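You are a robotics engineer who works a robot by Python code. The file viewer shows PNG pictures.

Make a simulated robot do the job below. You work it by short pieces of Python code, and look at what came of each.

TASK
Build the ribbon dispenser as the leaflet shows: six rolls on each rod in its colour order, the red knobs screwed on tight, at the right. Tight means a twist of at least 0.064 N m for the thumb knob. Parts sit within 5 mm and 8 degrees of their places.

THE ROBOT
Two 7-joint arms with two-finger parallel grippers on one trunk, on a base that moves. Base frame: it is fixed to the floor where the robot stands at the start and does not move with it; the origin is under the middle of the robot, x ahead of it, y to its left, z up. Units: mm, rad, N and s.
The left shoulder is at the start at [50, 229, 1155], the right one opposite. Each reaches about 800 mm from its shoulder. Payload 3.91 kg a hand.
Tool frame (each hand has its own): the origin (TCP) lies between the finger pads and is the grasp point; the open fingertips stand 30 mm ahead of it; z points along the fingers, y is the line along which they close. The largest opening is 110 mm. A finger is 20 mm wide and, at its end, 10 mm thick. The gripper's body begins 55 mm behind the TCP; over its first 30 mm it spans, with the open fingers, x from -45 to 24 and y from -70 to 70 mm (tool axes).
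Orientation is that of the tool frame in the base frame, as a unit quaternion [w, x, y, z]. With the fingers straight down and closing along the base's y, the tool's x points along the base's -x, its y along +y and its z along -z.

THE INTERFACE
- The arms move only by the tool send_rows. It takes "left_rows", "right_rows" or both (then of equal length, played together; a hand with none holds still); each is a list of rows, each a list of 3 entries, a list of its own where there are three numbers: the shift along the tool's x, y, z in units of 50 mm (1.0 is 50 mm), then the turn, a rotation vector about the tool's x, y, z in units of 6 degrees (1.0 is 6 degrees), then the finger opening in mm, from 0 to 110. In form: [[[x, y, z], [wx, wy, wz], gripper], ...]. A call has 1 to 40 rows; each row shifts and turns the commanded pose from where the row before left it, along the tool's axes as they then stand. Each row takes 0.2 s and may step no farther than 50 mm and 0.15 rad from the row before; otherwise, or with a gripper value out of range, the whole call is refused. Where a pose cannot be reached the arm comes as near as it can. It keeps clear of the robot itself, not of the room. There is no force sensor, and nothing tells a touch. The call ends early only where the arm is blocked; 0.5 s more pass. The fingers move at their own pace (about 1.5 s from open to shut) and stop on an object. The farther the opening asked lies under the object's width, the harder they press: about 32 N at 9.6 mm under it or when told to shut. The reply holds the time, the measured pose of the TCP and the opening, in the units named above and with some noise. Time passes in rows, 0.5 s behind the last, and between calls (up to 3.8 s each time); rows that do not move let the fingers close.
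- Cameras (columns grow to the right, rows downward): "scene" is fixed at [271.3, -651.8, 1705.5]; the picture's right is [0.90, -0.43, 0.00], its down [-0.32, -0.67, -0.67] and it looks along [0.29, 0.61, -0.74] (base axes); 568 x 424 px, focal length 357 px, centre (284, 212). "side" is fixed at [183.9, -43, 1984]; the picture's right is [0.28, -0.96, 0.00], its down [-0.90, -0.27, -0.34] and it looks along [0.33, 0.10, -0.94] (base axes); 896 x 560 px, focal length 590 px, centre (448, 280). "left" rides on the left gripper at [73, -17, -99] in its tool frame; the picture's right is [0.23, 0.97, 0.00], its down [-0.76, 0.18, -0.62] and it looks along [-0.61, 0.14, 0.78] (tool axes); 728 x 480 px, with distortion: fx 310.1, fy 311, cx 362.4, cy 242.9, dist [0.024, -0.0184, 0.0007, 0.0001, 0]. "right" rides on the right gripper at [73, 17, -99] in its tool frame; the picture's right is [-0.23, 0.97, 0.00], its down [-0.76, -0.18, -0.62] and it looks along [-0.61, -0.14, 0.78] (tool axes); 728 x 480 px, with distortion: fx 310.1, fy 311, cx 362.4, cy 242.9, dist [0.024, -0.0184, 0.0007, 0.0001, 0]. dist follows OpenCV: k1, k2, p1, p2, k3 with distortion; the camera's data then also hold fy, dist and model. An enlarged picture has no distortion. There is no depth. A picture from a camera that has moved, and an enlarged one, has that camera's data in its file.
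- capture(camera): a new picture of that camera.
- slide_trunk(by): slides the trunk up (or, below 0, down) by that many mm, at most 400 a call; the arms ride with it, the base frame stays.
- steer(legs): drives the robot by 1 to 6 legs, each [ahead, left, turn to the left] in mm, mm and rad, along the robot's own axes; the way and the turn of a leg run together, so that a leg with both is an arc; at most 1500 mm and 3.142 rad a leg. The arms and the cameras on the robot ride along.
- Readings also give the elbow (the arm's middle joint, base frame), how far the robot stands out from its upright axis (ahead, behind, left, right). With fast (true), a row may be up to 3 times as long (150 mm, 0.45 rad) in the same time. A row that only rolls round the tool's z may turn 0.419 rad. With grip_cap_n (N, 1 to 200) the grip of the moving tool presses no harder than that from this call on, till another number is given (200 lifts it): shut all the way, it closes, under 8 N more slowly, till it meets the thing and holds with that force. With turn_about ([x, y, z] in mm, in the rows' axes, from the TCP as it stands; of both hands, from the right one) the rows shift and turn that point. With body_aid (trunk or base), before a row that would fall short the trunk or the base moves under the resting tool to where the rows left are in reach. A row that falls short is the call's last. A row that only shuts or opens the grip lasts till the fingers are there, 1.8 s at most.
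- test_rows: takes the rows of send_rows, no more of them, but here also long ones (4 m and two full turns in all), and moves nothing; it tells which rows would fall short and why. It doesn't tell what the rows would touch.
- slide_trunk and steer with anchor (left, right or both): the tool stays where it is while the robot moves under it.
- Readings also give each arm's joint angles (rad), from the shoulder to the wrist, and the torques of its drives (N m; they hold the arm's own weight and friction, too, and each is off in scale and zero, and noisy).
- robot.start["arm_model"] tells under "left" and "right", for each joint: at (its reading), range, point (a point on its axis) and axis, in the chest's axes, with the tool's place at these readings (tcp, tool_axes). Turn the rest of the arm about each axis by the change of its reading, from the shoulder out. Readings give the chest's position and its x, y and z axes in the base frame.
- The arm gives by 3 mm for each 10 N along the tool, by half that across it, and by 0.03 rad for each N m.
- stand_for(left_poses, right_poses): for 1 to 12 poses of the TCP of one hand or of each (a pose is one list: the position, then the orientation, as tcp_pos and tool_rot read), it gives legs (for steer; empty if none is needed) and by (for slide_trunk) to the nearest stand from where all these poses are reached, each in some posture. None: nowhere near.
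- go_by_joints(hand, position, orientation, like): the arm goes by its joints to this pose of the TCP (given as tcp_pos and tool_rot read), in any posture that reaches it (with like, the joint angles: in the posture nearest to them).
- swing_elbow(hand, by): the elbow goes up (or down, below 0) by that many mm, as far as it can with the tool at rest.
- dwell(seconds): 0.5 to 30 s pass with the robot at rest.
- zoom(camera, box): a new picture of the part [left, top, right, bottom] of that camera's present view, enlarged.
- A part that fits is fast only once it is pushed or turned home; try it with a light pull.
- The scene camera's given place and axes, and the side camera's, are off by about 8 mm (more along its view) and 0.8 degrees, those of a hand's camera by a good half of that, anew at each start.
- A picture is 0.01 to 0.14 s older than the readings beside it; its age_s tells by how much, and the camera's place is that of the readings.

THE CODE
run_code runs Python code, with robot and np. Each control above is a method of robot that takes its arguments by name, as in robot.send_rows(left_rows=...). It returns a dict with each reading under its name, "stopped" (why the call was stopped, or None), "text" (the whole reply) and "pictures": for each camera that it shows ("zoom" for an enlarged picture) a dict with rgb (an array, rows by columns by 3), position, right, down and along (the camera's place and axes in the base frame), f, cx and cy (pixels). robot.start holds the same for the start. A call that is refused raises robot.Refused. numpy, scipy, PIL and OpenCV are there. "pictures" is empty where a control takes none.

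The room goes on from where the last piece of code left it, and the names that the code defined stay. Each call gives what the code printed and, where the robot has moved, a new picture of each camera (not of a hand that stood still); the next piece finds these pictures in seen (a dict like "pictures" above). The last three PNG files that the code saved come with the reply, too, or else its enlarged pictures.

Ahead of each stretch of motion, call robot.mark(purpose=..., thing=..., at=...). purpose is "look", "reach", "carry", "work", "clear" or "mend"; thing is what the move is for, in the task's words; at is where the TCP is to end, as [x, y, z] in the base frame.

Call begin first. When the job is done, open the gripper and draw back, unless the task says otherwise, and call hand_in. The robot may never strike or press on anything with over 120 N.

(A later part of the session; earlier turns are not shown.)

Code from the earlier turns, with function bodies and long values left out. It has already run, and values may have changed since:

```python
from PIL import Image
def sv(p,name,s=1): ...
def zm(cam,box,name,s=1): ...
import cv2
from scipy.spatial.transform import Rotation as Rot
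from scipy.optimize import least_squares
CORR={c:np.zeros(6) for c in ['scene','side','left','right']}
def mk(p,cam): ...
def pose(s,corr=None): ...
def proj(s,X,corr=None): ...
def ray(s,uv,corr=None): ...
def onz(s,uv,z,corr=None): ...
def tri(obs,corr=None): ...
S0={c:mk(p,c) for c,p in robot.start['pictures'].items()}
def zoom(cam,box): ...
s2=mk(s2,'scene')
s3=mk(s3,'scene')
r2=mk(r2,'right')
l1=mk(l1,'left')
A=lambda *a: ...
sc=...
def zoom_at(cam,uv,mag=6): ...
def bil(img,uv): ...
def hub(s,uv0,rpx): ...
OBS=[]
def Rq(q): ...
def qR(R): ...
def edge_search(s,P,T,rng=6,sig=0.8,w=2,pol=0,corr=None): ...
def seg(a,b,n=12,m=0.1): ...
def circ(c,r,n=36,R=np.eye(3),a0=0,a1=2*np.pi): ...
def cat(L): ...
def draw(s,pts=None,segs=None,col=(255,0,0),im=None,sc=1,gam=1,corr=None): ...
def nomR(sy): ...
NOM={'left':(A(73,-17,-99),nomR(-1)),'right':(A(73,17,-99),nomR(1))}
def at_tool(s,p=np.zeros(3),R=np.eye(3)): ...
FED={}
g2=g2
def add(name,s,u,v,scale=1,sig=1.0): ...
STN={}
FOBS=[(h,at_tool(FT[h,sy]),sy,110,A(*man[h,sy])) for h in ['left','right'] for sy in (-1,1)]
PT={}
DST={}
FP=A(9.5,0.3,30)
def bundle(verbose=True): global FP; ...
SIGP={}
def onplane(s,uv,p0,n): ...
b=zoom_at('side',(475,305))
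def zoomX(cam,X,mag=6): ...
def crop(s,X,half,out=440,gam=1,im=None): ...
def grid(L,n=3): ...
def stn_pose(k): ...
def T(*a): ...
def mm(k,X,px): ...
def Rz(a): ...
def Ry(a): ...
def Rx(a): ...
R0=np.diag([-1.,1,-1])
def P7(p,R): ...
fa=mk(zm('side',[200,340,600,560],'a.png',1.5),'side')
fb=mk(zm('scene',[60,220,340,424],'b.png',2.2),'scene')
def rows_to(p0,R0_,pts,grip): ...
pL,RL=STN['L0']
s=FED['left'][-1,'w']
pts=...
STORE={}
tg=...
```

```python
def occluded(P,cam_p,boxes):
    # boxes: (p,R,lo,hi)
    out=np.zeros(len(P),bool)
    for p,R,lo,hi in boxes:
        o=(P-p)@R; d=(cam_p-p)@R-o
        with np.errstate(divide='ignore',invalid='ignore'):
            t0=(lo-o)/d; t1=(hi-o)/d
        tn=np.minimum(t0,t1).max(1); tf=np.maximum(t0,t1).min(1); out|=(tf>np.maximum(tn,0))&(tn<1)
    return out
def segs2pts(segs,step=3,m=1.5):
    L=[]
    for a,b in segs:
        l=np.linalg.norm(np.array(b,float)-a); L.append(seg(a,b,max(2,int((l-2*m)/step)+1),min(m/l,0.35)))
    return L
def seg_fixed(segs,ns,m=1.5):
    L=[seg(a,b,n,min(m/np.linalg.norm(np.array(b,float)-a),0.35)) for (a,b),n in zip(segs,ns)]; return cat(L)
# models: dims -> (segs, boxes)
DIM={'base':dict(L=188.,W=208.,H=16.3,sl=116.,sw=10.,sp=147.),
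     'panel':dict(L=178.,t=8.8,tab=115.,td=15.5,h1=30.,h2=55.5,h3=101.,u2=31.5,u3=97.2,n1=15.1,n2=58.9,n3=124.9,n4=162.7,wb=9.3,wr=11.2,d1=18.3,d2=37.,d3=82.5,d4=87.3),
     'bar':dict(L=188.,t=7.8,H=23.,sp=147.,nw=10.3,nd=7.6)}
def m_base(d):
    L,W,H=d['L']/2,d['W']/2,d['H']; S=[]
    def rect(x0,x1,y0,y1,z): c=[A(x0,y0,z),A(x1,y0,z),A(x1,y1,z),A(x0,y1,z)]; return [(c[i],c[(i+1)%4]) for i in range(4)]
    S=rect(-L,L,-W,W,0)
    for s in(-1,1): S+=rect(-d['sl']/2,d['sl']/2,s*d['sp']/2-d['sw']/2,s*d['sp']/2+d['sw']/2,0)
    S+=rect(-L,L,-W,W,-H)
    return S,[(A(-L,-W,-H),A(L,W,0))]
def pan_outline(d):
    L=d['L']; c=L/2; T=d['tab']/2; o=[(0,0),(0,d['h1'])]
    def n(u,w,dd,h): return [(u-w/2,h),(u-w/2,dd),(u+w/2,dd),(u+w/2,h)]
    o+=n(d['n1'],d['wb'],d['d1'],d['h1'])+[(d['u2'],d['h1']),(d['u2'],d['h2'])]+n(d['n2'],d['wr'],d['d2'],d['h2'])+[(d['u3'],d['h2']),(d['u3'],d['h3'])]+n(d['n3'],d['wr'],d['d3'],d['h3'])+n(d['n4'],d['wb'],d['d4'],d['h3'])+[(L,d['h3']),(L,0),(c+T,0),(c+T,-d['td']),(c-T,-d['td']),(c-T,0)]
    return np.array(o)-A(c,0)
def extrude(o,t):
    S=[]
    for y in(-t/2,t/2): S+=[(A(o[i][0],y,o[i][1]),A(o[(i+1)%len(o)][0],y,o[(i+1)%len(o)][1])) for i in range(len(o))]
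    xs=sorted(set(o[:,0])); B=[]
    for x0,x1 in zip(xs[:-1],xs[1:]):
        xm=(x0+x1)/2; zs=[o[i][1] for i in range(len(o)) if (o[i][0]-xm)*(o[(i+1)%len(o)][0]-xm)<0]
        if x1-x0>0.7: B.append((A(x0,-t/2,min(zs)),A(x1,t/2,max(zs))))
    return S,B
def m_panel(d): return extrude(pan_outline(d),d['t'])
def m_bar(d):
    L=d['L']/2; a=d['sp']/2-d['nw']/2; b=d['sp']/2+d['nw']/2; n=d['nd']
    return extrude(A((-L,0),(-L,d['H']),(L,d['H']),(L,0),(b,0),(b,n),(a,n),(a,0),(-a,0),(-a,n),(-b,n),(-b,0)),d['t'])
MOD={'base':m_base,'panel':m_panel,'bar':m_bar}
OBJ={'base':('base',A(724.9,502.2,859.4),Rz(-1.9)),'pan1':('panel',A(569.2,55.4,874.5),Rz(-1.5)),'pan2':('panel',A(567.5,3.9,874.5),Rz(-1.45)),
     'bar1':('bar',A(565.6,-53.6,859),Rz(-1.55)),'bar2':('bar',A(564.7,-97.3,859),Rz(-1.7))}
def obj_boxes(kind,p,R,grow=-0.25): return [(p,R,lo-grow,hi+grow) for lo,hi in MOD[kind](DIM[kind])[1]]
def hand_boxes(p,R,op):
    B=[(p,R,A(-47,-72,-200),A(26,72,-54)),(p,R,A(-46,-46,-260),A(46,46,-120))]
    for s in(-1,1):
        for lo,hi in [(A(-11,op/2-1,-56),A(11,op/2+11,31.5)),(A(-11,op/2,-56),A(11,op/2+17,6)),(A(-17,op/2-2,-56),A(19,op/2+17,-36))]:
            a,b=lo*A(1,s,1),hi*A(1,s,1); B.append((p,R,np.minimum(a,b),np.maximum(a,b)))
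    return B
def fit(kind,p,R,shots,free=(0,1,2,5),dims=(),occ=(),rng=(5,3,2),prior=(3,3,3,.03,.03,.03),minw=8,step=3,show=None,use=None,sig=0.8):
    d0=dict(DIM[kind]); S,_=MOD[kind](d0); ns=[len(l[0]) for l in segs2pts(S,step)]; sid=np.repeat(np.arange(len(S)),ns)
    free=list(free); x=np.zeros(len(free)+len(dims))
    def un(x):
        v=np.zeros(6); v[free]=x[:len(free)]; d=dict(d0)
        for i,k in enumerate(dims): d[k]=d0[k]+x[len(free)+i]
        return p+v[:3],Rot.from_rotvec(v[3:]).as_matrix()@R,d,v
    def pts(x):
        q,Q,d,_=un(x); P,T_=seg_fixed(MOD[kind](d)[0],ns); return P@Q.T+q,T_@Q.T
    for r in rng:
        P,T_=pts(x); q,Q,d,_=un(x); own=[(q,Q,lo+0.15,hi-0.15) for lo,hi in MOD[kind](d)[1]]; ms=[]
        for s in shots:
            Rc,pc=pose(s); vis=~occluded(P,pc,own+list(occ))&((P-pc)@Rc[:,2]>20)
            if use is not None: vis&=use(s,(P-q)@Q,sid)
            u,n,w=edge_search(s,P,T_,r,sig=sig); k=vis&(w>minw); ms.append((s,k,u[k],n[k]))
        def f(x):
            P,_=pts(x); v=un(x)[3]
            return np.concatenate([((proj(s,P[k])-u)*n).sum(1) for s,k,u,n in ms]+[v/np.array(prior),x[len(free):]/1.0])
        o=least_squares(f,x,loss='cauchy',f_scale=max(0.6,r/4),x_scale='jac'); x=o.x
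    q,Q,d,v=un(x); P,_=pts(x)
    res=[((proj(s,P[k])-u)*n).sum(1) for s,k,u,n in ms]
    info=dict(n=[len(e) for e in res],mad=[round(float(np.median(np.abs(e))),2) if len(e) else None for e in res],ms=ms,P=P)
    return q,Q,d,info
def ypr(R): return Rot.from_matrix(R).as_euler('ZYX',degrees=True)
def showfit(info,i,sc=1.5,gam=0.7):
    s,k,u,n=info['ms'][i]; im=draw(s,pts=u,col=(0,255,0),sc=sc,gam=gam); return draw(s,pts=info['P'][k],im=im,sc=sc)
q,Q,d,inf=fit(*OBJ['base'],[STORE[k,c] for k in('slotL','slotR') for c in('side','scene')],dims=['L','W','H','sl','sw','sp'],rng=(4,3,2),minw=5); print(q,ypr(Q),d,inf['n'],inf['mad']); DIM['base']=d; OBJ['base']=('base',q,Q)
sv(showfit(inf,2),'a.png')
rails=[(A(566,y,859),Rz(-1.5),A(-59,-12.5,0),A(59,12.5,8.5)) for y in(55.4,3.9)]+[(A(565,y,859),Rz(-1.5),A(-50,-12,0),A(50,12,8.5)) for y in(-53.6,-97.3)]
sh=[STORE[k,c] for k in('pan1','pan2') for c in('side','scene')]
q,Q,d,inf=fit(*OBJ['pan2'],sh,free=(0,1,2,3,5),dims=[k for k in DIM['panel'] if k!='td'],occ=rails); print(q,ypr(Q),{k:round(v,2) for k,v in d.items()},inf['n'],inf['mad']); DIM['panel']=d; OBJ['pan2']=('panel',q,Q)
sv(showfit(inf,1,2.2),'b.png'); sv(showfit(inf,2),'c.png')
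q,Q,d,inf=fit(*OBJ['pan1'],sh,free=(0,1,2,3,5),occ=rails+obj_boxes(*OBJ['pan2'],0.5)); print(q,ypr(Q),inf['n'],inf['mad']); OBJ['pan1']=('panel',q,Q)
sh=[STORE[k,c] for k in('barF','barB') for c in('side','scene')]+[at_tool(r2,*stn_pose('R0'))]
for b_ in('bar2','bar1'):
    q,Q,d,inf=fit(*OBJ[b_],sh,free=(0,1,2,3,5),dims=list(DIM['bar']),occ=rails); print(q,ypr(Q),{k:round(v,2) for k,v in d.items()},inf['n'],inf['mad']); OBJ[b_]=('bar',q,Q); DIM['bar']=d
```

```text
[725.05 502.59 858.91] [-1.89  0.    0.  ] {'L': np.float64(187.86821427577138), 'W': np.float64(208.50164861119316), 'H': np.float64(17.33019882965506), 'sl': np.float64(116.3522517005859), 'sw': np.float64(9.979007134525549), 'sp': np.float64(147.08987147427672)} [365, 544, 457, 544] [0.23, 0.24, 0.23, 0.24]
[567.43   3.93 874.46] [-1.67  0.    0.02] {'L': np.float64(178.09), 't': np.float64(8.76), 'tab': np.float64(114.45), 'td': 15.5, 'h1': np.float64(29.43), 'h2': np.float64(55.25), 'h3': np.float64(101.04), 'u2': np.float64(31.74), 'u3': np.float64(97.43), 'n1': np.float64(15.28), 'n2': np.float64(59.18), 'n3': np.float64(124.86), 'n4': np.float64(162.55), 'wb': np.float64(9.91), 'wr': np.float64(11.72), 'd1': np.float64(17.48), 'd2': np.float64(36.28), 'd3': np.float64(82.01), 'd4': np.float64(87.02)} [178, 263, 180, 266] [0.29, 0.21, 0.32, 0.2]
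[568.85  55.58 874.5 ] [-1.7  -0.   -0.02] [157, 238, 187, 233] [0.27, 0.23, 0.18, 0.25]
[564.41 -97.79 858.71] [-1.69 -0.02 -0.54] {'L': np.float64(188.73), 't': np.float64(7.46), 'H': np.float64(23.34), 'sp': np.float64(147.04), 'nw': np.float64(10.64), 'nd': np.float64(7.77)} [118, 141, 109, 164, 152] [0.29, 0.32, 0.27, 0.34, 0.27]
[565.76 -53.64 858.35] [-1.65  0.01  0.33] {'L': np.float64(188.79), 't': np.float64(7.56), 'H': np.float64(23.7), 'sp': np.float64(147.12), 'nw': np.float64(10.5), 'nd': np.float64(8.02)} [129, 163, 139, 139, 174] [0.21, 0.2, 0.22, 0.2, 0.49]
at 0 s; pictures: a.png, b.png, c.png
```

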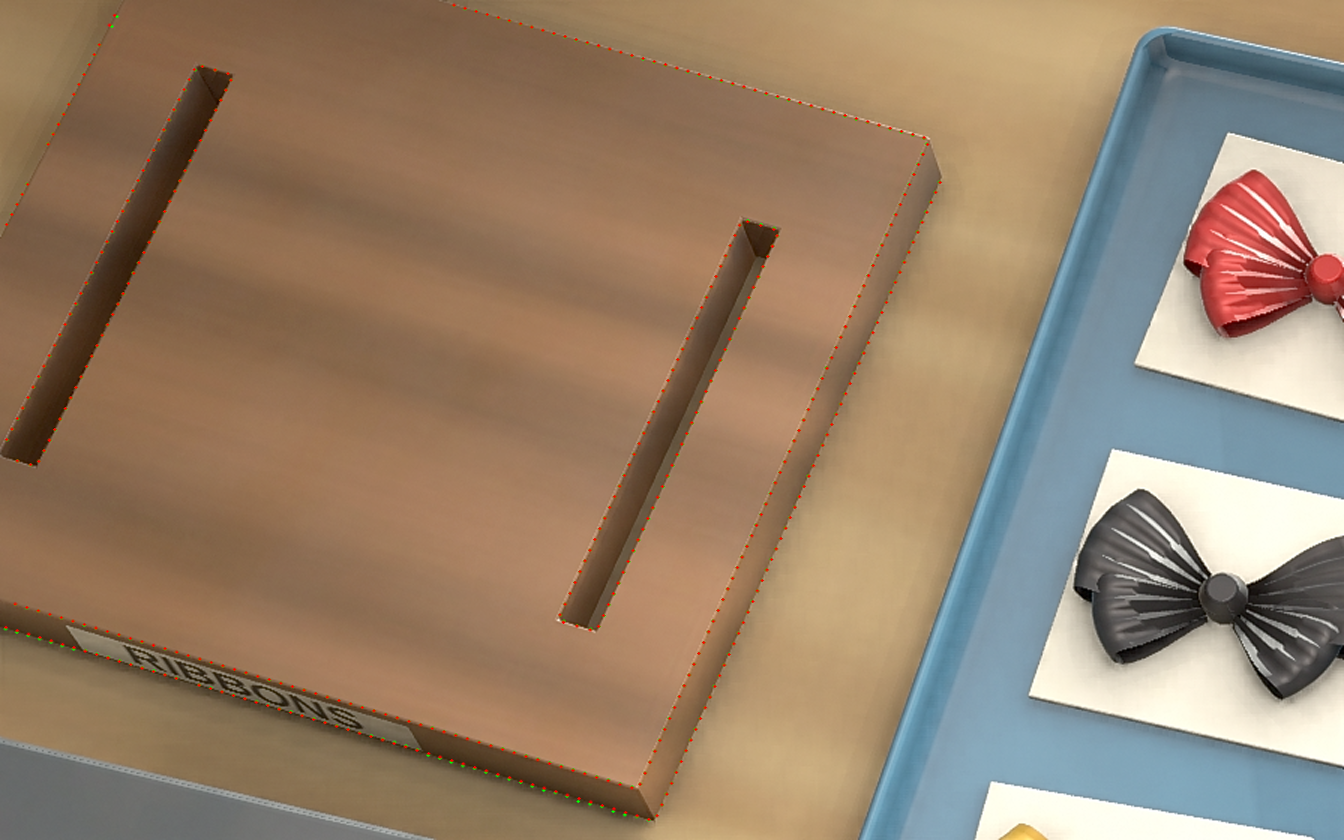

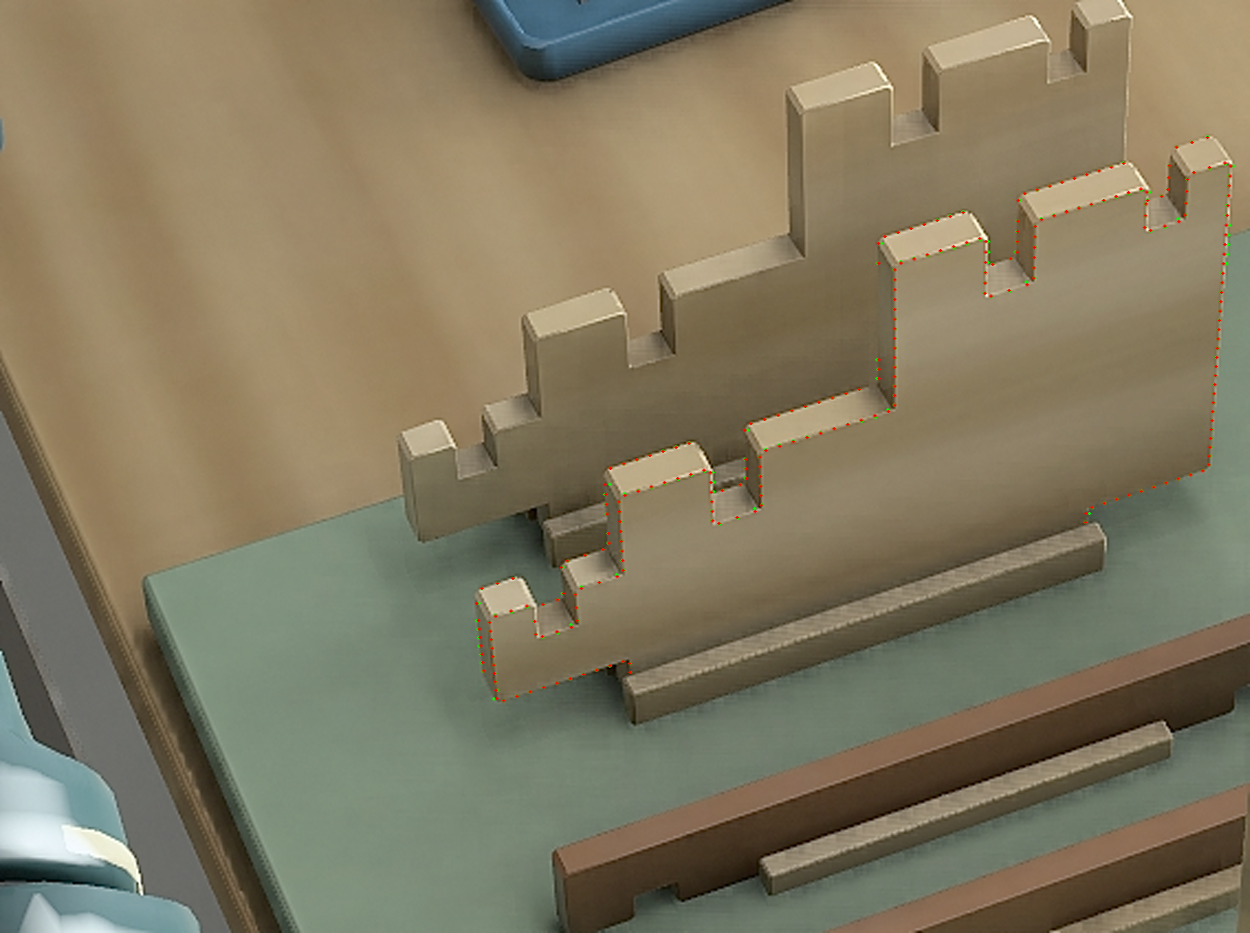

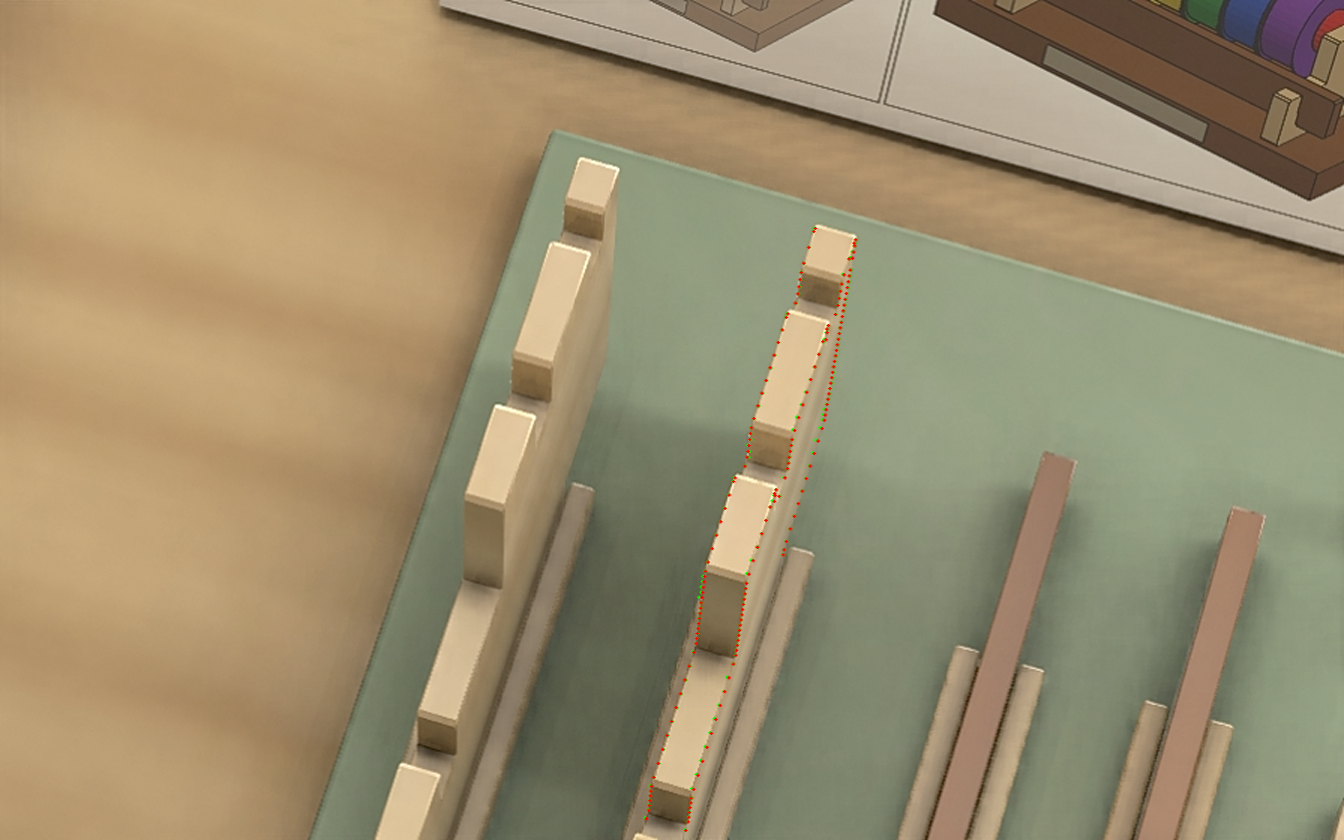

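```python
AM=robot.start['arm_model']
def fk(h,q,full=False):
    m=AM[h]; R=np.eye(3); t=np.zeros(3); pts=[]; axs=[]
    for i in range(7):
        a=A(*m['axis'][i]); a/=np.linalg.norm(a); p=A(*m['point'][i]); pts.append(R@p+t); axs.append(R@a)
        Q=cv2.Rodrigues(a*(q[i]-m['at'][i]))[0]; t=R@(p-Q@p)+t; R=R@Q
    P=R@A(*m['tcp'])+t; Rt=R@np.array(m['tool_axes']).T
    return (P,Rt,np.array(pts),np.array(axs)) if full else (P,Rt)
def ik(h,p,R,q0,it=40,centre=0.0):
    q=np.array(q0,float); rg=np.array(AM[h]['range'])
    for _ in range(it):
        P,Rt,pts,axs=fk(h,q,True); e=np.r_[(p-P)/300,Rot.from_matrix(R@Rt.T).as_rotvec()]
        J=np.vstack([np.cross(axs,P-pts).T/300,axs.T]); Ji=J.T@np.linalg.inv(J@J.T+1e-4*np.eye(6)); dq=Ji@e
        if centre:
            x=(q-rg.mean(1))/(np.diff(rg)[:,0]/2); dq+=(np.eye(7)-Ji@J)@(-centre*x**5)
        q=np.clip(q+np.clip(dq,-.3,.3),rg[:,0],rg[:,1])
        if not centre and np.linalg.norm(e)<1e-4: break
    return q,float(np.linalg.norm(e))
def to_chest(stand,p,R,zc=1154.9):
    Q=Rz(stand[2]); return Q.T@(np.array(p,float)-A(stand[0],stand[1],zc)),Q.T@R
def tool(yaw=0,pitch=0): # pitch>0: fingers point ahead of the yaw direction, camera low
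    return Rz(yaw)@Ry(-pitch)@R0
LP={'pan1':(A(585,55,934),tool()),'slotL':(A(744,575,919),tool()),'slotLup':(A(744,575,970),tool()),'slotR':(A(739,428,919),tool()),'bar2':(A(565,-97,899),tool()),
 'barF+':(A(651,505,910),tool(90)),'barR+':(A(799,500,980),tool(90)),'barR+up':(A(799,500,1010),tool(90)),'barR-':(A(799,500,980),tool(-90)),
 'side1':(A(578,-135,945),Rz(-60)@Ry(-110)@Rz(180)@R0@Rz(0)),'rodF':(A(695,503,920),Ry(10)@tool(90)),'rodR':(A(745,501,962),Ry(-48)@tool(90))}
def sidegrip(yaw,down): return Rz(yaw)@Ry(down)@np.array([[0,0,1.],[0,-1,0],[1,0,0]])
LP['side1']=(A(578,-135,945),sidegrip(-60,20)); LP['side2']=(A(662,-137,945),sidegrip(-60,20))
RP={'red':(A(542,-367,890),tool(0,40)),'orange':(A(460,-371,890),tool(0,40)),'pink':(A(610,-449,890),tool(0,40)),'green':(A(455,-444,890),tool()),'purple':(A(465,-165,890),tool()),'k2':(A(683,-305,890),tool()),'k1':(A(448,-305,890),tool()),'rod2':(A(672,-154,1060),tool()),'rod1t':(A(574,-152,907),tool(0,40)),'rod1tu':(A(574,-152,1060),tool(0,40))}
for stand in [(160,120,-10),(170,140,-8),(175,130,0),(150,130,-15)]:
    print(stand)
    for h,PP in(('left',LP),('right',RP)):
        for k,(p,R) in PP.items():
            pc,Rc=to_chest(stand,p,R); q,e=ik(h,pc,Rc,AM[h]['at'],60,0.1); w=pc-Rc[:,2]*190-A(50,229 if h=='left' else -229,0)
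            if stand[0]==160: print(' ',k,q,round(e,3),round(np.linalg.norm(w)))
            else: print(k,round(np.linalg.norm(w)),end='; ')
    print()
```

```text
(160, 120, -10)
  pan1 [ 1.58  0.29 -1.68  1.67  1.57 -1.46  1.55] 0.0 440
  slotL [ 1.39  1.12 -1.44  1.02  1.52 -1.5   0.07] 0.0 551
  slotLup [ 1.52  1.13 -1.47  1.04  1.52 -1.61  0.08] 0.0 549
  slotR [ 1.44  1.02 -1.52  1.35  1.52 -1.5   0.51] 0.0 501
  bar2 [ 1.44 -0.22 -1.63  1.1   1.47 -1.49  1.5 ] 0.0 541
  barF+ [ 1.33  1.38 -1.47  1.67  1.51 -1.45  2.03] 0.0 439
  barR+ [ 1.58  0.87 -1.52  0.83  1.53 -1.62  1.71] 0.0 574
  barR+up [ 1.65  0.86 -1.54  0.82  1.55 -1.67  1.7 ] 0.0 575
  barR- [ 1.57  0.87 -1.51  0.83  1.53 -1.62 -1.44] 0.0 574
  side1 [ 0.15 -0.4  -0.59  1.74  0.14 -0.93  2.76] 0.0 423
  rodF [ 1.47  1.15 -1.58  1.3   1.61 -1.63  1.9 ] 0.0 509
  rodR [ 1.06  1.51 -1.25  1.86  0.89 -0.73  2.42] 0.0 396
  side2 [ 0.42 -0.36 -0.46  1.48  0.32 -0.86  2.72] 0.0 477
  red [ 1.06  1.53 -1.44  1.95 -2.07  0.57 -2.65] 0.0 375
  orange [ 0.66  1.8  -1.24  2.13 -2.18  0.35 -2.52] 0.0 329
  pink [ 1.17  1.34 -1.46  1.48 -1.61  0.59 -3.  ] 0.186 477
  green [ 1.2   1.48 -1.4   1.65 -1.62  1.37 -3.  ] 0.139 443
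  purple [ 1.4   1.07 -1.66  2.21 -1.78  1.43 -2.16] 0.0 309
  k2 [ 1.46  0.68 -1.63  1.01 -1.58  1.42 -2.98] 0.0 553
  k1 [ 1.24  1.43 -1.47  2.07 -1.72  1.39 -2.66] 0.0 346
  rod2 [ 1.83  0.53 -1.69  1.28 -1.36  1.64 -2.57] 0.0 513
  rod1t [ 1.25  1.05 -1.59  2.24 -2.55  1.13 -1.91] 0.0 303
  rod1tu [ 1.7   1.07 -1.52  2.29 -2.03  1.31 -2.04] 0.0 289

(170, 140, -8)
pan1 453; slotL 540; slotLup 538; slotR 494; bar2 558; barF+ 429; barR+ 565; barR+up 567; barR- 565; side1 439; rodF 500; rodR 385; side2 491; red 378; orange 337; pink 480; green 447; purple 296; k2 544; k1 344; rod2 497; rod1t 289; rod1tu 275; 
(175, 130, 0)
pan1 472; slotL 564; slotLup 562; slotR 521; bar2 573; barF+ 454; barR+ 591; barR+up 593; barR- 591; side1 454; rodF 525; rodR 410; side2 508; red 352; orange 318; pink 454; green 421; purple 260; k2 508; k1 313; rod2 460; rod1t 254; rod1tu 238; 
(150, 130, -15)
pan1 434; slotL 543; slotLup 541; slotR 492; bar2 537; barF+ 431; barR+ 565; barR+up 567; barR- 565; side1 419; rodF 501; rodR 388; side2 472; red 403; orange 354; pink 505; green 470; purple 340; k2 585; k1 376; rod2 544; rod1t 333; rod1tu 321;
at 0 s; pictures: none, as the robot has not moved
```

```python
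LOG=[]
def readings(r):
    LOG.append({k:v for k,v in r.items() if k not in('pictures',)}); return r
th=np.radians(-10); V=A([np.sin(th)/th,-(1-np.cos(th))/th],[(1-np.cos(th))/th,np.sin(th)/th]); leg=np.linalg.solve(V,A(160,120)); print(leg)
robot.mark(purpose='reach',thing='side panel',at=[585,55,934])
r=readings(robot.steer(legs=[[float(leg[0]),float(leg[1]),float(th)]])); print(r['text']); print(r['pictures'].keys())
```

```text
[149.12 133.66]
t: 6.2
left_tcp_pos: [487.5, 220.7, 1132.2]
left_tool_rot: [0.0, 0.077, 0.997, 0.0]
left_opening: 110.2
left_joint angles: [1.88, 0.815, -1.288, 2.173, 2.049, -1.85, 1.457]
left_joint torques: [9.23, -1.09, 5.07, -2.38, 0.09, 0.06, 0.04]
left_elbow: [483.8, 510.4, 1229.4]
right_tcp_pos: [444.7, -86.1, 1182.4]
right_tool_rot: [0.002, 0.077, 0.997, -0.001]
right_opening: 109.9
right_joint angles: [1.96, 0.733, -1.23, 2.037, -1.009, 1.943, -1.677]
right_joint torques: [9.83, -1.05, 4.3, -2.85, -0.06, 0.01, -0.11]
right_elbow: [356.7, -349.7, 1253.2]
trunk travel left (down, up): [-375.0, 128.0]
robot x, y, heading: [148.7, 111.9, -0.15]
stands out: [364.0, 295.0, 507.0, 489.0]
chest position: [151.1, 110.9, 1153.9]
chest axes: [[0.9883, -0.1527, 0.0], [0.1527, 0.9883, 0.0], [0.0, 0.0, 1.0]]
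stopped in leg 1: the robot was blocked (the scanner: something stands in the base's way); the commanded pose is now the measured one
dict_keys([])
at 6 s; pictures: scene, right, left, side
```

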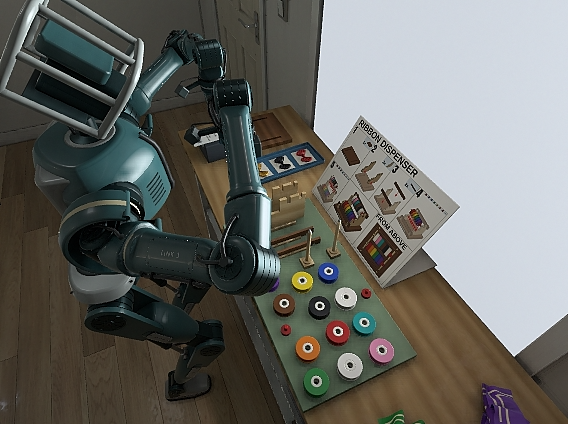

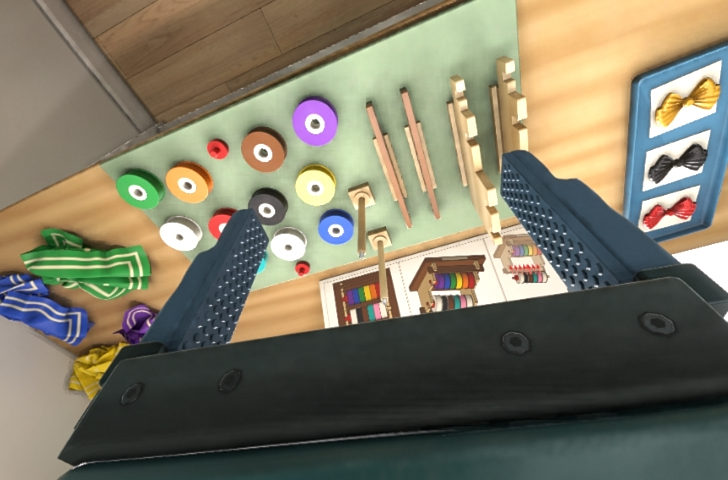

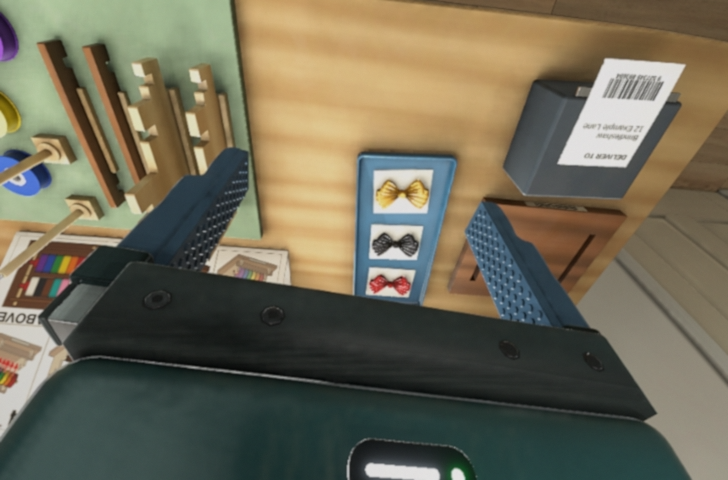

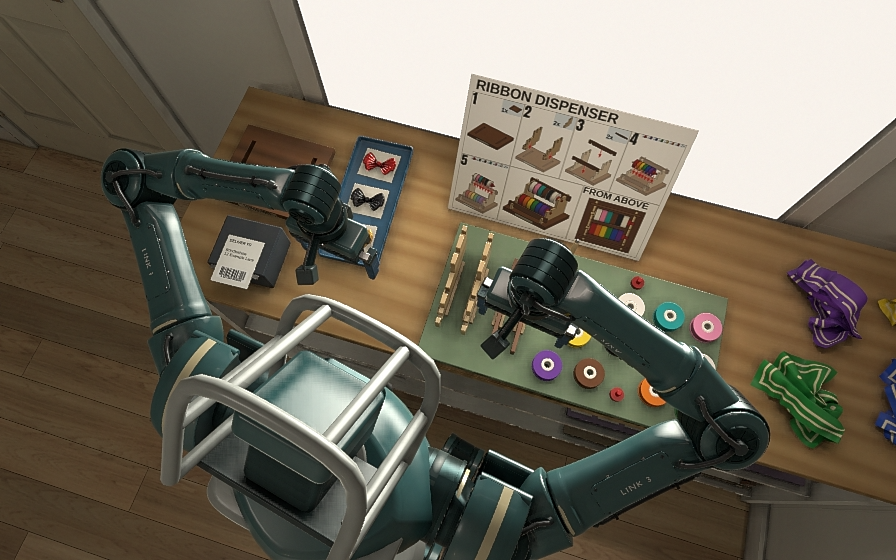

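```python
DIM['roll']=dict(r=27.75,hub=11.7,H=19.6)
ROLLS=list(sc.keys())
PT['white1']=onz(s3,A(*sc['white1'])/2.2,878.07); PT['white2']=onz(s3,A(*sc['white2'])/2.2,878.07)
for k in ROLLS: OBJ[k]=('roll',PT[k].copy(),np.eye(3))
_cache={}
def model_pts(kind,d,step=4):
    if kind=='roll': return cat([circ((0,0,0),d['r'],40),circ((0,0,0),d['hub'],20)])
    S,_=MOD[kind](d)
    if (kind,step) not in _cache: _cache[kind,step]=[len(l[0]) for l in segs2pts(S,step)]
    return seg_fixed(S,_cache[kind,step])
def boxes_of(kind,p,R,grow):
    if kind=='roll':
        if grow<0: return []
        return [(p,R@Rz(a),A(-27,-12,-20),A(27,12,0)) for a in (0,45,90,135)]
    return obj_boxes(kind,p,R,grow)
def live(s): return at_tool(s,*stn_pose(s['stn'])) if s.get('stn') else s
SHOTS=[]   # each has 'objs' (names), 'occ' (boxes), 'stn'
def reg(s,objs,stn=None,occ=(),op=110):
    s['objs']=list(objs); s['stn']=stn; s['occ']=list(occ); s['op']=op; SHOTS.append(s); return s
STATIC=rails+[(A(x,y,859),np.eye(3),A(-6,-6,0),A(6,6,148)) for x,y in[(588,-152),(672,-154)]]
def measure_edges(s,name,rng,minw=6):
    kind,p,R=OBJ[name]; L=live(s); Rc,pc=pose(L); P,T_=model_pts(kind,DIM[kind]); Pw=P@R.T+p
    u=proj(L,Pw); H,W=s['rgb'].shape[:2]; k=(u[:,0]>4)&(u[:,0]<W-4)&(u[:,1]>4)&(u[:,1]<H-4)&((Pw-pc)@Rc[:,2]>20)
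    if k.sum()<8: return None
    occ=boxes_of(kind,p,R,-0.15)+s['occ']+STATIC
    for o in s.get('world',s['objs']):
        if o!=name: occ+=boxes_of(*OBJ[o],0.7)
    if s.get('stn'): occ+=hand_boxes(*stn_pose(s['stn']),s['op'])[:1]+hand_boxes(*stn_pose(s['stn']),s['op'])[2:]
    k&=~occluded(Pw,pc,occ)
    if k.sum()<8: return None
    if 'blur' not in s: s['blur']=(0.8,cv2.GaussianBlur(s['rgb'].astype(np.float32),(0,0),0.8))
    L['blur']=s['blur']; m,n,w=edge_search(L,Pw,T_@R.T,rng); k&=w>minw
    if k.sum()<8: return None
    return dict(s=s,name=name,k=k,u=m[k],n=n[k])
FREE={'base':[0,1,2,5],'panel':[0,1,2,3,5],'bar':[0,1,2,3,5],'roll':[0,1,2]}
DFREE={'base':['L','W','H','sl','sw','sp'],'roll':['r','hub'],'bar':['L','H','t'],'panel':['L','h3','t','h1','h2']}
FROZEN=set(); LEVEL=[ROLLS]; EXTRA=[]
def joint(rngs=(4,2.5),iters=3,verbose=True,sigp=0.8):
    global FP
    cams=['scene','side','left','right']
    for rng in rngs:
        B=[b for s in SHOTS for nm in s['objs'] for b in [measure_edges(s,nm,rng)] if b]
        stn=sorted({b['s']['stn'] for b in B if b['s']['stn']}); objs=sorted({b['name'] for b in B}); idx={}; n=0
        for key,l in [(('c',c),6) for c in cams]+[(('s',k),6) for k in stn]+[(('o',o),len(FREE[OBJ[o][0]])) for o in objs]+[(('d',k),len(v)) for k,v in DFREE.items()]+[(('fp',),3)]: idx[key]=np.arange(n,n+l); n+=l
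        for k in stn: DST.setdefault(k,np.zeros(6))
        for it in range(iters):
            Hs=np.zeros((n,n)); g=np.zeros(n); mp={}
            for kind in DFREE:
                P0=model_pts(kind,DIM[kind])[0]; mp[kind]=(P0,[(model_pts(kind,{**DIM[kind],k:DIM[kind][k]+0.01})[0]-P0)/0.01 for k in DFREE[kind]])
            def acc(ii,J,r,w): Hs[np.ix_(ii,ii)]+=(J*w[:,None]).T@J; g[ii]+=(J*w[:,None]).T@r
            for b in B:
                s=b['s']; L=live(s); kind,p,R=OBJ[b['name']]; Pw=mp[kind][0][b['k']]@R.T+p
                u0=proj(L,Pw); r=((u0-b['u'])*b['n']).sum(1); b['r']=r
                G=np.stack([((proj(L,Pw+e*0.01)-u0)*b['n']).sum(1)/0.01 for e in np.eye(3)],1); Rc,pc=pose(L)
                Js=[np.hstack([-G@L['R'],-np.cross(Pw-pc,G)@Rc])]; ii=[idx['c',s['cam']]]
                if s['stn']: Js.append(np.hstack([-G,-np.cross(Pw-L['tcp'][0],G)])); ii.append(idx['s',s['stn']])
                Js.append(np.hstack([G,np.cross(Pw-p,G)])[:,FREE[kind]]); ii.append(idx['o',b['name']])
                Js.append(np.stack([((D[b['k']]@R.T)*G).sum(1) for D in mp[kind][1]],1)); ii.append(idx['d',kind])
                w=1/(1+(r/max(0.6,rng/4))**2)/0.5**2/max(1,len(r)/12); acc(np.concatenate(ii),np.hstack(Js),r,w)
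            for h,s,sy,op,u in FOBS:
                def ff(v):
                    fp=FP+v[6:]; y=(op/2+fp[1])*sy; return (proj(s,A([fp[0],y,fp[2]],[-fp[0],y,fp[2]]),{h:CORR[h]+v[:6]})-u).ravel()
                r=ff(np.zeros(9)); J=np.stack([(ff(e*1e-4)-r)/1e-4 for e in np.eye(9)],1); acc(np.r_[idx['c',h],idx['fp',]],J,r,np.ones(4)/1.5**2)
            def pr(ii,r,sg): acc(ii,np.eye(len(ii)),np.array(r,float),1/np.array(sg,float)**2)
            for c in cams: pr(idx['c',c],CORR[c],[7,7,12,.012,.012,.012] if c in cams[:2] else [4,4,6,.008,.008,.008])
            for k in stn: pr(idx['s',k],DST[k],[SIGP.get(k,sigp)]*3+[0.002]*3)
            pr(idx['fp',],FP-A(9.7,0.3,30),[.5,.4,.4])
            for o in objs: pr(idx['o',o],np.zeros(len(idx['o',o])),A(10,10,10,.05,.05,.05)[FREE[OBJ[o][0]]])
            for k in DFREE: pr(idx['d',k],np.zeros(len(DFREE[k])),[2]*len(DFREE[k]))
            for grp in LEVEL:
                grp=[o for o in grp if o in objs]
                for a_,b_ in zip(grp,grp[1:]+grp[:1]): acc(A(idx['o',a_][2],idx['o',b_][2]).astype(int),A([1,-1]),A(OBJ[a_][1][2]-OBJ[b_][1][2]),A(1/0.05**2))
            dx=-np.linalg.solve(Hs,g)
            for c in cams: CORR[c]=CORR[c]+dx[idx['c',c]]
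            for k in stn: DST[k]=DST[k]+dx[idx['s',k]]
            for o in objs:
                kind,p,R=OBJ[o]; v=np.zeros(6); v[FREE[kind]]=dx[idx['o',o]]; OBJ[o]=(kind,p+v[:3],Rot.from_rotvec(v[3:]).as_matrix()@R)
            for k in DFREE:
                for j,nm in enumerate(DFREE[k]): DIM[k][nm]=float(DIM[k][nm]+dx[idx['d',k][j]])
            FP=FP+dx[idx['fp',]]
    sd=np.sqrt(np.diag(np.linalg.inv(Hs)))
    if verbose:
        for c in cams: print(c,CORR[c][:3],np.degrees(CORR[c][3:]),'+-',sd[idx['c',c]][:3],np.degrees(sd[idx['c',c]][3:]))
        for k in stn: print(k,DST[k][:3],np.degrees(DST[k][3:]),'mad %.2f'%np.median(np.abs(np.concatenate([b['r'] for b in B if b['s']['stn']==k]))))
        for c in cams[:2]: print(c,'mad %.2f'%np.median(np.abs(np.concatenate([b['r'] for b in B if b['s']['cam']==c]))))
        for o in objs:
            if o in('base','pan1','pan2','bar1','bar2','red','purple','pink') or o.startswith('base'): print(o,OBJ[o][1],ypr(OBJ[o][2]),sd[idx['o',o]][:3])
        print('fp',FP,{k:[round(DIM[k][n_],2) for n_ in v] for k,v in DFREE.items()})
    return B
EVERY=['base','pan1','pan2','bar1','bar2']+ROLLS
armocc=hand_boxes(*stn_pose('R0'),110)+[(A(290,-300,1290),np.eye(3),A(-80,-200,-110),A(85,210,130))]
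for (k,c),s in STORE.items():
    if k in('slotL','slotR','pan1','pan2','barF','barB','white1','white2'): reg(s,EVERY,occ=armocc if c=='side' else ())
for n_,s,u in OBS:
    if n_ in('purple','yellow','red','pink','green','black'): reg(s,EVERY,{'left':'L0','right':'R0'}.get(s['cam']),occ=armocc if s['cam']=='side' else ())
reg(r2,EVERY,'R0'); reg(l1,EVERY,'L0')
B=joint()
```

```text
scene [-2.12 -0.55 14.01] [ 0.58  0.54 -0.15] +- [1.27 1.05 1.12] [0.04 0.07 0.07]
side [ 7.14 -3.17 -6.45] [0.35 0.06 0.66] +- [1.22 1.27 1.29] [0.06 0.06 0.09]
left [-1.67  0.01 -2.83] [-0.4  -0.15 -0.03] +- [0.37 0.42 0.99] [0.12 0.12 0.07]
right [-4.79 -1.34  6.47] [ 0.71 -0.26  0.22] +- [0.35 0.4  0.93] [0.11 0.12 0.06]
L0 [-0.42 -0.92  0.14] [ 0.01 -0.02 -0.03] mad 0.28
R0 [ 0.37  0.94 -0.14] [0.02 0.02 0.  ] mad 0.25
scene mad 0.20
side mad 0.22
bar1 [565.95 -53.25 859.15] [-1.7   0.01  0.43] [0.76 0.67 1.05]
bar2 [564.55 -97.57 859.29] [-1.75 -0.02 -0.84] [0.76 0.67 1.05]
base [726.56 504.06 858.77] [-1.94  0.    0.  ] [1.23 1.13 1.21]
pan1 [569.17  55.97 875.32] [-1.74  0.    0.06] [0.78 0.68 1.05]
pan2 [567.71   4.33 875.25] [-1.71  0.    0.11] [0.77 0.67 1.05]
pink [ 623.77 -448.31  879.07] [0. 0. 0.] [1.01 0.79 1.04]
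purple [ 465.29 -164.51  879.07] [0. 0. 0.] [0.76 0.61 1.04]
red [ 556.25 -366.41  879.07] [0. 0. 0.] [0.92 0.71 1.04]
fp [ 9.59  0.51 29.98] {'base': [188.2, 209.04, 17.26, 116.59, 10.02, 147.51], 'roll': [27.77, 11.82], 'bar': [188.73, 23.66, 7.48], 'panel': [178.19, 101.16, 8.72, 29.51, 55.35]}
at 6 s; pictures: none, as the robot has not moved
```

```python
CUR={}
def station(h,r,name):
    STN[name]=(A(*r[h+'_tcp_pos']),Rq(r[h+'_tool_rot'])); DST[name]=np.zeros(6); CUR[h]=name; return name
def hz(h,X,mag=3):
    L=at_tool(S0[h],*stn_pose(CUR[h])); s=zoom_at(h,proj(L,X),mag); s['stn']=CUR[h]; return s
station('left',r,'L1'); station('right',r,'R1')
for X in [A(560,-20,900),A(727,520,859),A(600,-170,878)]: reg(hz('left',X,3),EVERY,'L1',occ=[(A(520,470,843),Rz(-2),A(-60,-85,0),A(75,85,85))])
for X in [A(560,0,900),A(540,-200,878),A(500,-380,878)]: reg(hz('right',X,3),EVERY,'R1')
B=joint((9,5,2.5))
for h in('left','right'):
    p=seen[h]; R,P=Rq(r[h+'_tool_rot']),A(*r[h+'_tcp_pos']); print(h,R.T@(p['position']-P), 'tcp by camera', p['position']-R@NOM[h][0], 'fit',stn_pose(CUR[h])[0])
```

```text
scene [-1.06 -0.88 14.28] [ 0.59  0.5  -0.19] +- [1.08 0.91 1.  ] [0.04 0.06 0.05]
side [ 7.1  -3.84 -6.31] [0.33 0.05 0.61] +- [0.96 1.16 1.13] [0.05 0.05 0.07]
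left [-1.84 -0.08 -2.9 ] [-0.43 -0.1  -0.02] +- [0.27 0.36 0.97] [0.08 0.09 0.06]
right [-5.14 -1.02  6.41] [ 0.83 -0.14  0.22] +- [0.26 0.35 0.92] [0.08 0.09 0.06]
L0 [-0.15 -0.64  0.15] [-0.03 -0.01 -0.  ] mad 0.29
L1 [-0.27 -0.84 -0.29] [ 0.04 -0.02 -0.03] mad 0.27
R0 [ 0.93  1.21 -0.2 ] [-0.1  -0.07 -0.01] mad 0.25
R1 [-0.58  0.29  0.34] [0.14 0.08 0.04] mad 0.27
scene mad 0.20
side mad 0.23
bar1 [566.41 -52.84 859.22] [-1.65  0.01  0.42] [0.63 0.46 0.96]
bar2 [565.1  -97.19 859.26] [-1.7  -0.03 -0.96] [0.64 0.46 0.97]
base [726.32 504.46 859.08] [-1.9  0.   0. ] [0.95 0.76 1.06]
pan1 [569.55  56.43 875.37] [-1.69  0.    0.07] [0.63 0.46 0.96]
pan2 [568.11   4.75 875.33] [-1.66  0.    0.09] [0.63 0.46 0.96]
pink [ 624.63 -447.86  879.05] [0. 0. 0.] [0.84 0.58 0.96]
purple [ 465.87 -164.17  879.06] [0. 0. 0.] [0.64 0.43 0.96]
red [ 557.03 -366.02  879.05] [0. 0. 0.] [0.77 0.52 0.96]
fp [ 9.59  0.54 29.98] {'base': [188.15, 209.05, 17.27, 116.53, 9.95, 147.43], 'roll': [27.77, 11.82], 'bar': [188.8, 23.67, 7.5], 'panel': [178.2, 101.17, 8.74, 29.47, 55.33]}
left [ 74.53 -17.96 -97.5 ] tcp by camera [ 485.84  219.99 1130.7 ] fit [ 487.23  219.86 1131.91]
right [ 74.83  17.09 -98.74] tcp by camera [ 442.9   -85.73 1182.13] fit [ 444.12  -85.81 1182.74]
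at 6 s; pictures: 144_zoom.png, 145_zoom.png, 146_zoom.png
```

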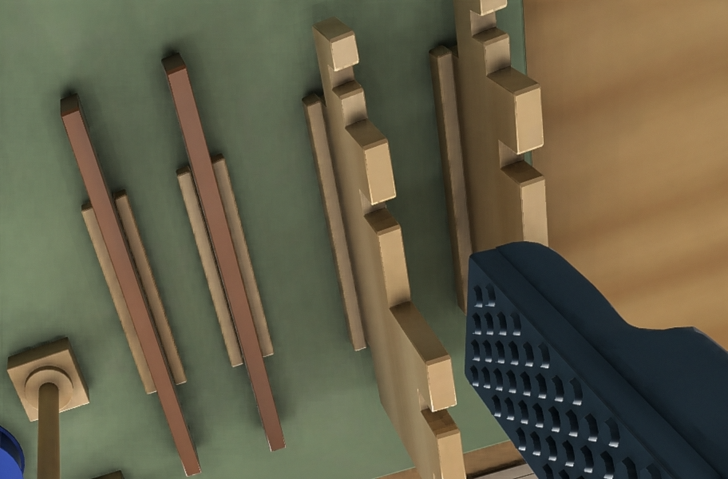

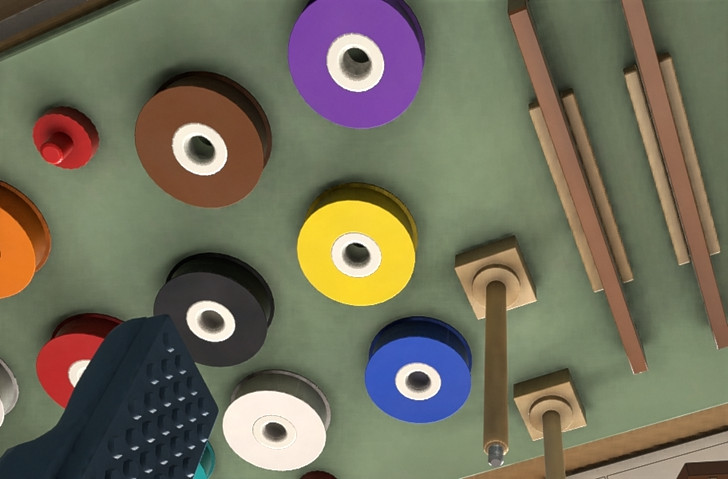

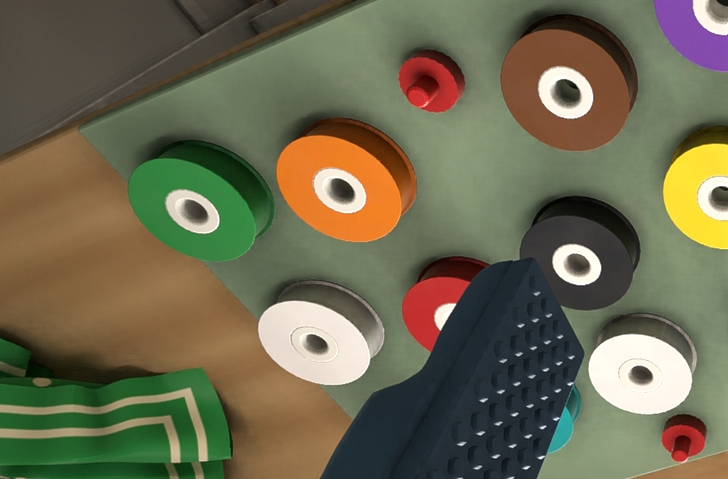

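```python
def by_cam(p,h):
    s=mk(p,h); R=s['R']@NOM[h][1].T; return s['p']-R@NOM[h][0],R
for k,h,p in[('L0','left',robot.start['pictures']['left']),('L1','left',seen['left']),('R0','right',robot.start['pictures']['right']),('R1','right',seen['right'])]:
    pc,Rc=by_cam(p,h); pf,Rf=stn_pose(k); pr_,Rr=STN[k]
    print(k,'cam-fit',Rf.T@(pc-pf),np.degrees(Rot.from_matrix(Rf.T@Rc).as_rotvec()),'read-fit',Rf.T@(pr_-pf),np.degrees(Rot.from_matrix(Rf.T@Rr).as_rotvec()), np.degrees(Rot.from_matrix(Rr.T@Rc).as_rotvec()))
def W(p,R,g=None,v=240,r=40): return dict(p=np.array(p,float),R=R,g=g,v=v,r=r)
def slerp(Ra,Rb,t): return Ra@Rot.from_rotvec(Rot.from_matrix(Ra.T@Rb).as_rotvec()*t).as_matrix()
def dist(pa,Ra,pb,Rb): return max(np.linalg.norm(pb-pa),np.linalg.norm(Rot.from_matrix(Ra.T@Rb).as_rotvec())*335)
def plan(p0,Ra,g0,wps,acc=450,n=None):
    N=[dict(p=np.array(p0,float),R=Ra,g=g0,v=240,r=0)]+[dict(w) for w in wps]
    for i in range(1,len(N)):
        if N[i]['g'] is None: N[i]['g']=N[i-1]['g']
    Ls=[max(dist(a['p'],a['R'],b['p'],b['R']),1e-6) for a,b in zip(N[:-1],N[1:])]
    rr=[0]+[min(N[i]['r'],Ls[i-1]*(0.5 if i>1 else 0.9),Ls[i]*(0.5 if i<len(N)-2 else 0.9)) for i in range(1,len(N)-1)]+[0]
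    at=lambda i,t:(N[i]['p']+(N[i+1]['p']-N[i]['p'])*t,slerp(N[i]['R'],N[i+1]['R'],t))
    S=[]
    for i,L in enumerate(Ls):
        t0,t1=rr[i]/L,1-rr[i+1]/L
        for t in np.linspace(t0,t1,max(6,int((t1-t0)*L/2)),endpoint=False): S.append((*at(i,t),N[i+1]['v'],N[i+1]['g']))
        if i+1<len(Ls) and rr[i+1]>0:
            a=at(i,t1); b=(N[i+1]['p'],N[i+1]['R']); c=at(i+1,rr[i+1]/Ls[i+1])
            for t in np.linspace(0,1,max(6,int(rr[i+1])),endpoint=False):
                S.append(((1-t)**2*a[0]+2*t*(1-t)*b[0]+t*t*c[0],slerp(slerp(a[1],b[1],t),slerp(b[1],c[1],t),t),N[i+1]['v']*(1-t)+N[i+2]['v']*t,N[i+1]['g'] if t<.5 else N[i+2]['g']))
    S.append((N[-1]['p'],N[-1]['R'],N[-1]['v'],N[-1]['g']))
    ds=A(*[max(dist(a[0],a[1],b[0],b[1]),1e-9) for a,b in zip(S[:-1],S[1:])]); v=A(*[s[2] for s in S]); v[0]=v[-1]=0
    for i in range(len(ds)): v[i+1]=min(v[i+1],np.sqrt(v[i]**2+2*acc*ds[i]))
    for i in range(len(ds)-1,-1,-1): v[i]=min(v[i],np.sqrt(v[i+1]**2+2*acc*ds[i]))
    Tm=np.r_[0,np.cumsum(2*ds/np.maximum(v[:-1]+v[1:],1e-6))]; n=n or max(1,int(np.ceil(Tm[-1]/0.2))); out=[]
    for t in np.linspace(0,Tm[-1],n+1)[1:]:
        j=min(np.searchsorted(Tm,t,'right')-1,len(ds)-1); f=np.clip((t-Tm[j])/max(Tm[j+1]-Tm[j],1e-12),0,1)
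        out.append((S[j][0]+(S[j+1][0]-S[j][0])*f,slerp(S[j][1],S[j+1][1],f),S[j+1][3]))
    out[-1]=(N[-1]['p'],N[-1]['R'],N[-1]['g']); return out
CMD={'left':[*stn_pose('L1'),110],'right':[*stn_pose('R1'),110]}
def mkrows(h,pts,start=None):
    c=start or CMD[h]; return rows_to(c[0],c[1],[(p,R) for p,R,g in pts],[g for p,R,g in pts])
def traj(h,wps,**k): return plan(*CMD[h],wps,**k)
def hold(h,g,n=1,at=None):
    c=at or CMD[h]; return [(c[0],c[1],g)]*n
def pad(L,R_):
    n=max(len(L),len(R_)); return L+[L[-1]]*(n-len(L)),R_+[R_[-1]]*(n-len(R_))
def test(left=None,right=None):
    if left and right: left,right=pad(left,right)
    kw={}
    for h,p in(('left',left),('right',right)):
        if p:
            k=int(np.ceil(len(p)/40)); p=p[::-1][::k][::-1]; kw[h+'_rows']=mkrows(h,p)
    return robot.test_rows(**kw)['text']
LAST={}; FKD={'left':[],'right':[]}; NST=[1]
def run(left=None,right=None,quiet=False,**opt):
    if left and right: left,right=pad(left,right)
    n=len(left or right); k=int(np.ceil(n/40)); cuts=np.linspace(0,n,k+1).astype(int)
    for a,b in zip(cuts[:-1],cuts[1:]):
        kw={h+'_rows':mkrows(h,p[a:b]) for h,p in(('left',left),('right',right)) if p}
        r=readings(robot.send_rows(**kw,**opt)); LAST.clear(); LAST.update(r)
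        for h,p in(('left',left),('right',right)):
            if p: CMD[h]=list(p[b-1])
        if r['stopped']: print('STOPPED',r['stopped']); print(r['text']); break
    NST[0]+=1
    for h,p in(('left',left),('right',right)):
        if p:
            station(h,r,h[0].upper()+str(NST[0])); pm,Rm=STN[CUR[h]]; FKD[h].append((CUR[h],r[h+'_joint angles'],r['chest position'],[CMD[h][0].copy(),CMD[h][1].copy()]))
            if not quiet: print(CUR[h],'t',r['t'],'pos',pm,'err',pm-CMD[h][0],'rot err',np.degrees(Rot.from_matrix(Rm@CMD[h][1].T).as_rotvec()),'open',r[h+'_opening'],'q',r[h+'_joint angles'],'tau',r[h+'_joint torques'],'chest z',r['chest position'][2])
    return r
# panel grip: TCP 16 mm behind the panel's middle, 60 mm above its shoulder
GP=A(17,0,60)
def pan_grip(p,R): return p+R@GP,Rz(ypr(R)[0])@R0
pg,Rg=pan_grip(*OBJ['pan1'][1:]); print(pg)
tl=traj('left',[W(pg+A(-8,15,125),Rg,34,r=60),W(pg+A(0,0,82),Rg)])
trr=traj('right',[W(A(470,-300,1070),tool(-25,15),72)])
print(len(tl),len(trr),test(tl,trr))
```

```text
L0 cam-fit [2.46 0.46 0.79] [0.03 0.02 0.05] read-fit [-0.15  0.64  0.15] [-0.03  0.01 -0.  ] [0.06 0.01 0.06]
L1 cam-fit [ 1.5  -0.12  1.3 ] [ 0.08  0.08 -0.06] read-fit [-0.14  0.87 -0.29] [ 0.04  0.02 -0.03] [ 0.04  0.06 -0.03]
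R0 cam-fit [ 1.62 -1.32 -0.48] [0.07 0.06 0.  ] read-fit [ 0.93 -1.21 -0.2 ] [-0.1   0.07 -0.01] [ 0.17 -0.01  0.02]
R1 cam-fit [1.28 0.14 0.69] [ 0.02 -0.06 -0.02] read-fit [-0.62 -0.2   0.34] [ 0.13 -0.1   0.04] [-0.1   0.05 -0.06]
[586.54  55.85 935.37]
8 8 every row is in reach
at 6 s; pictures: scene, side
```

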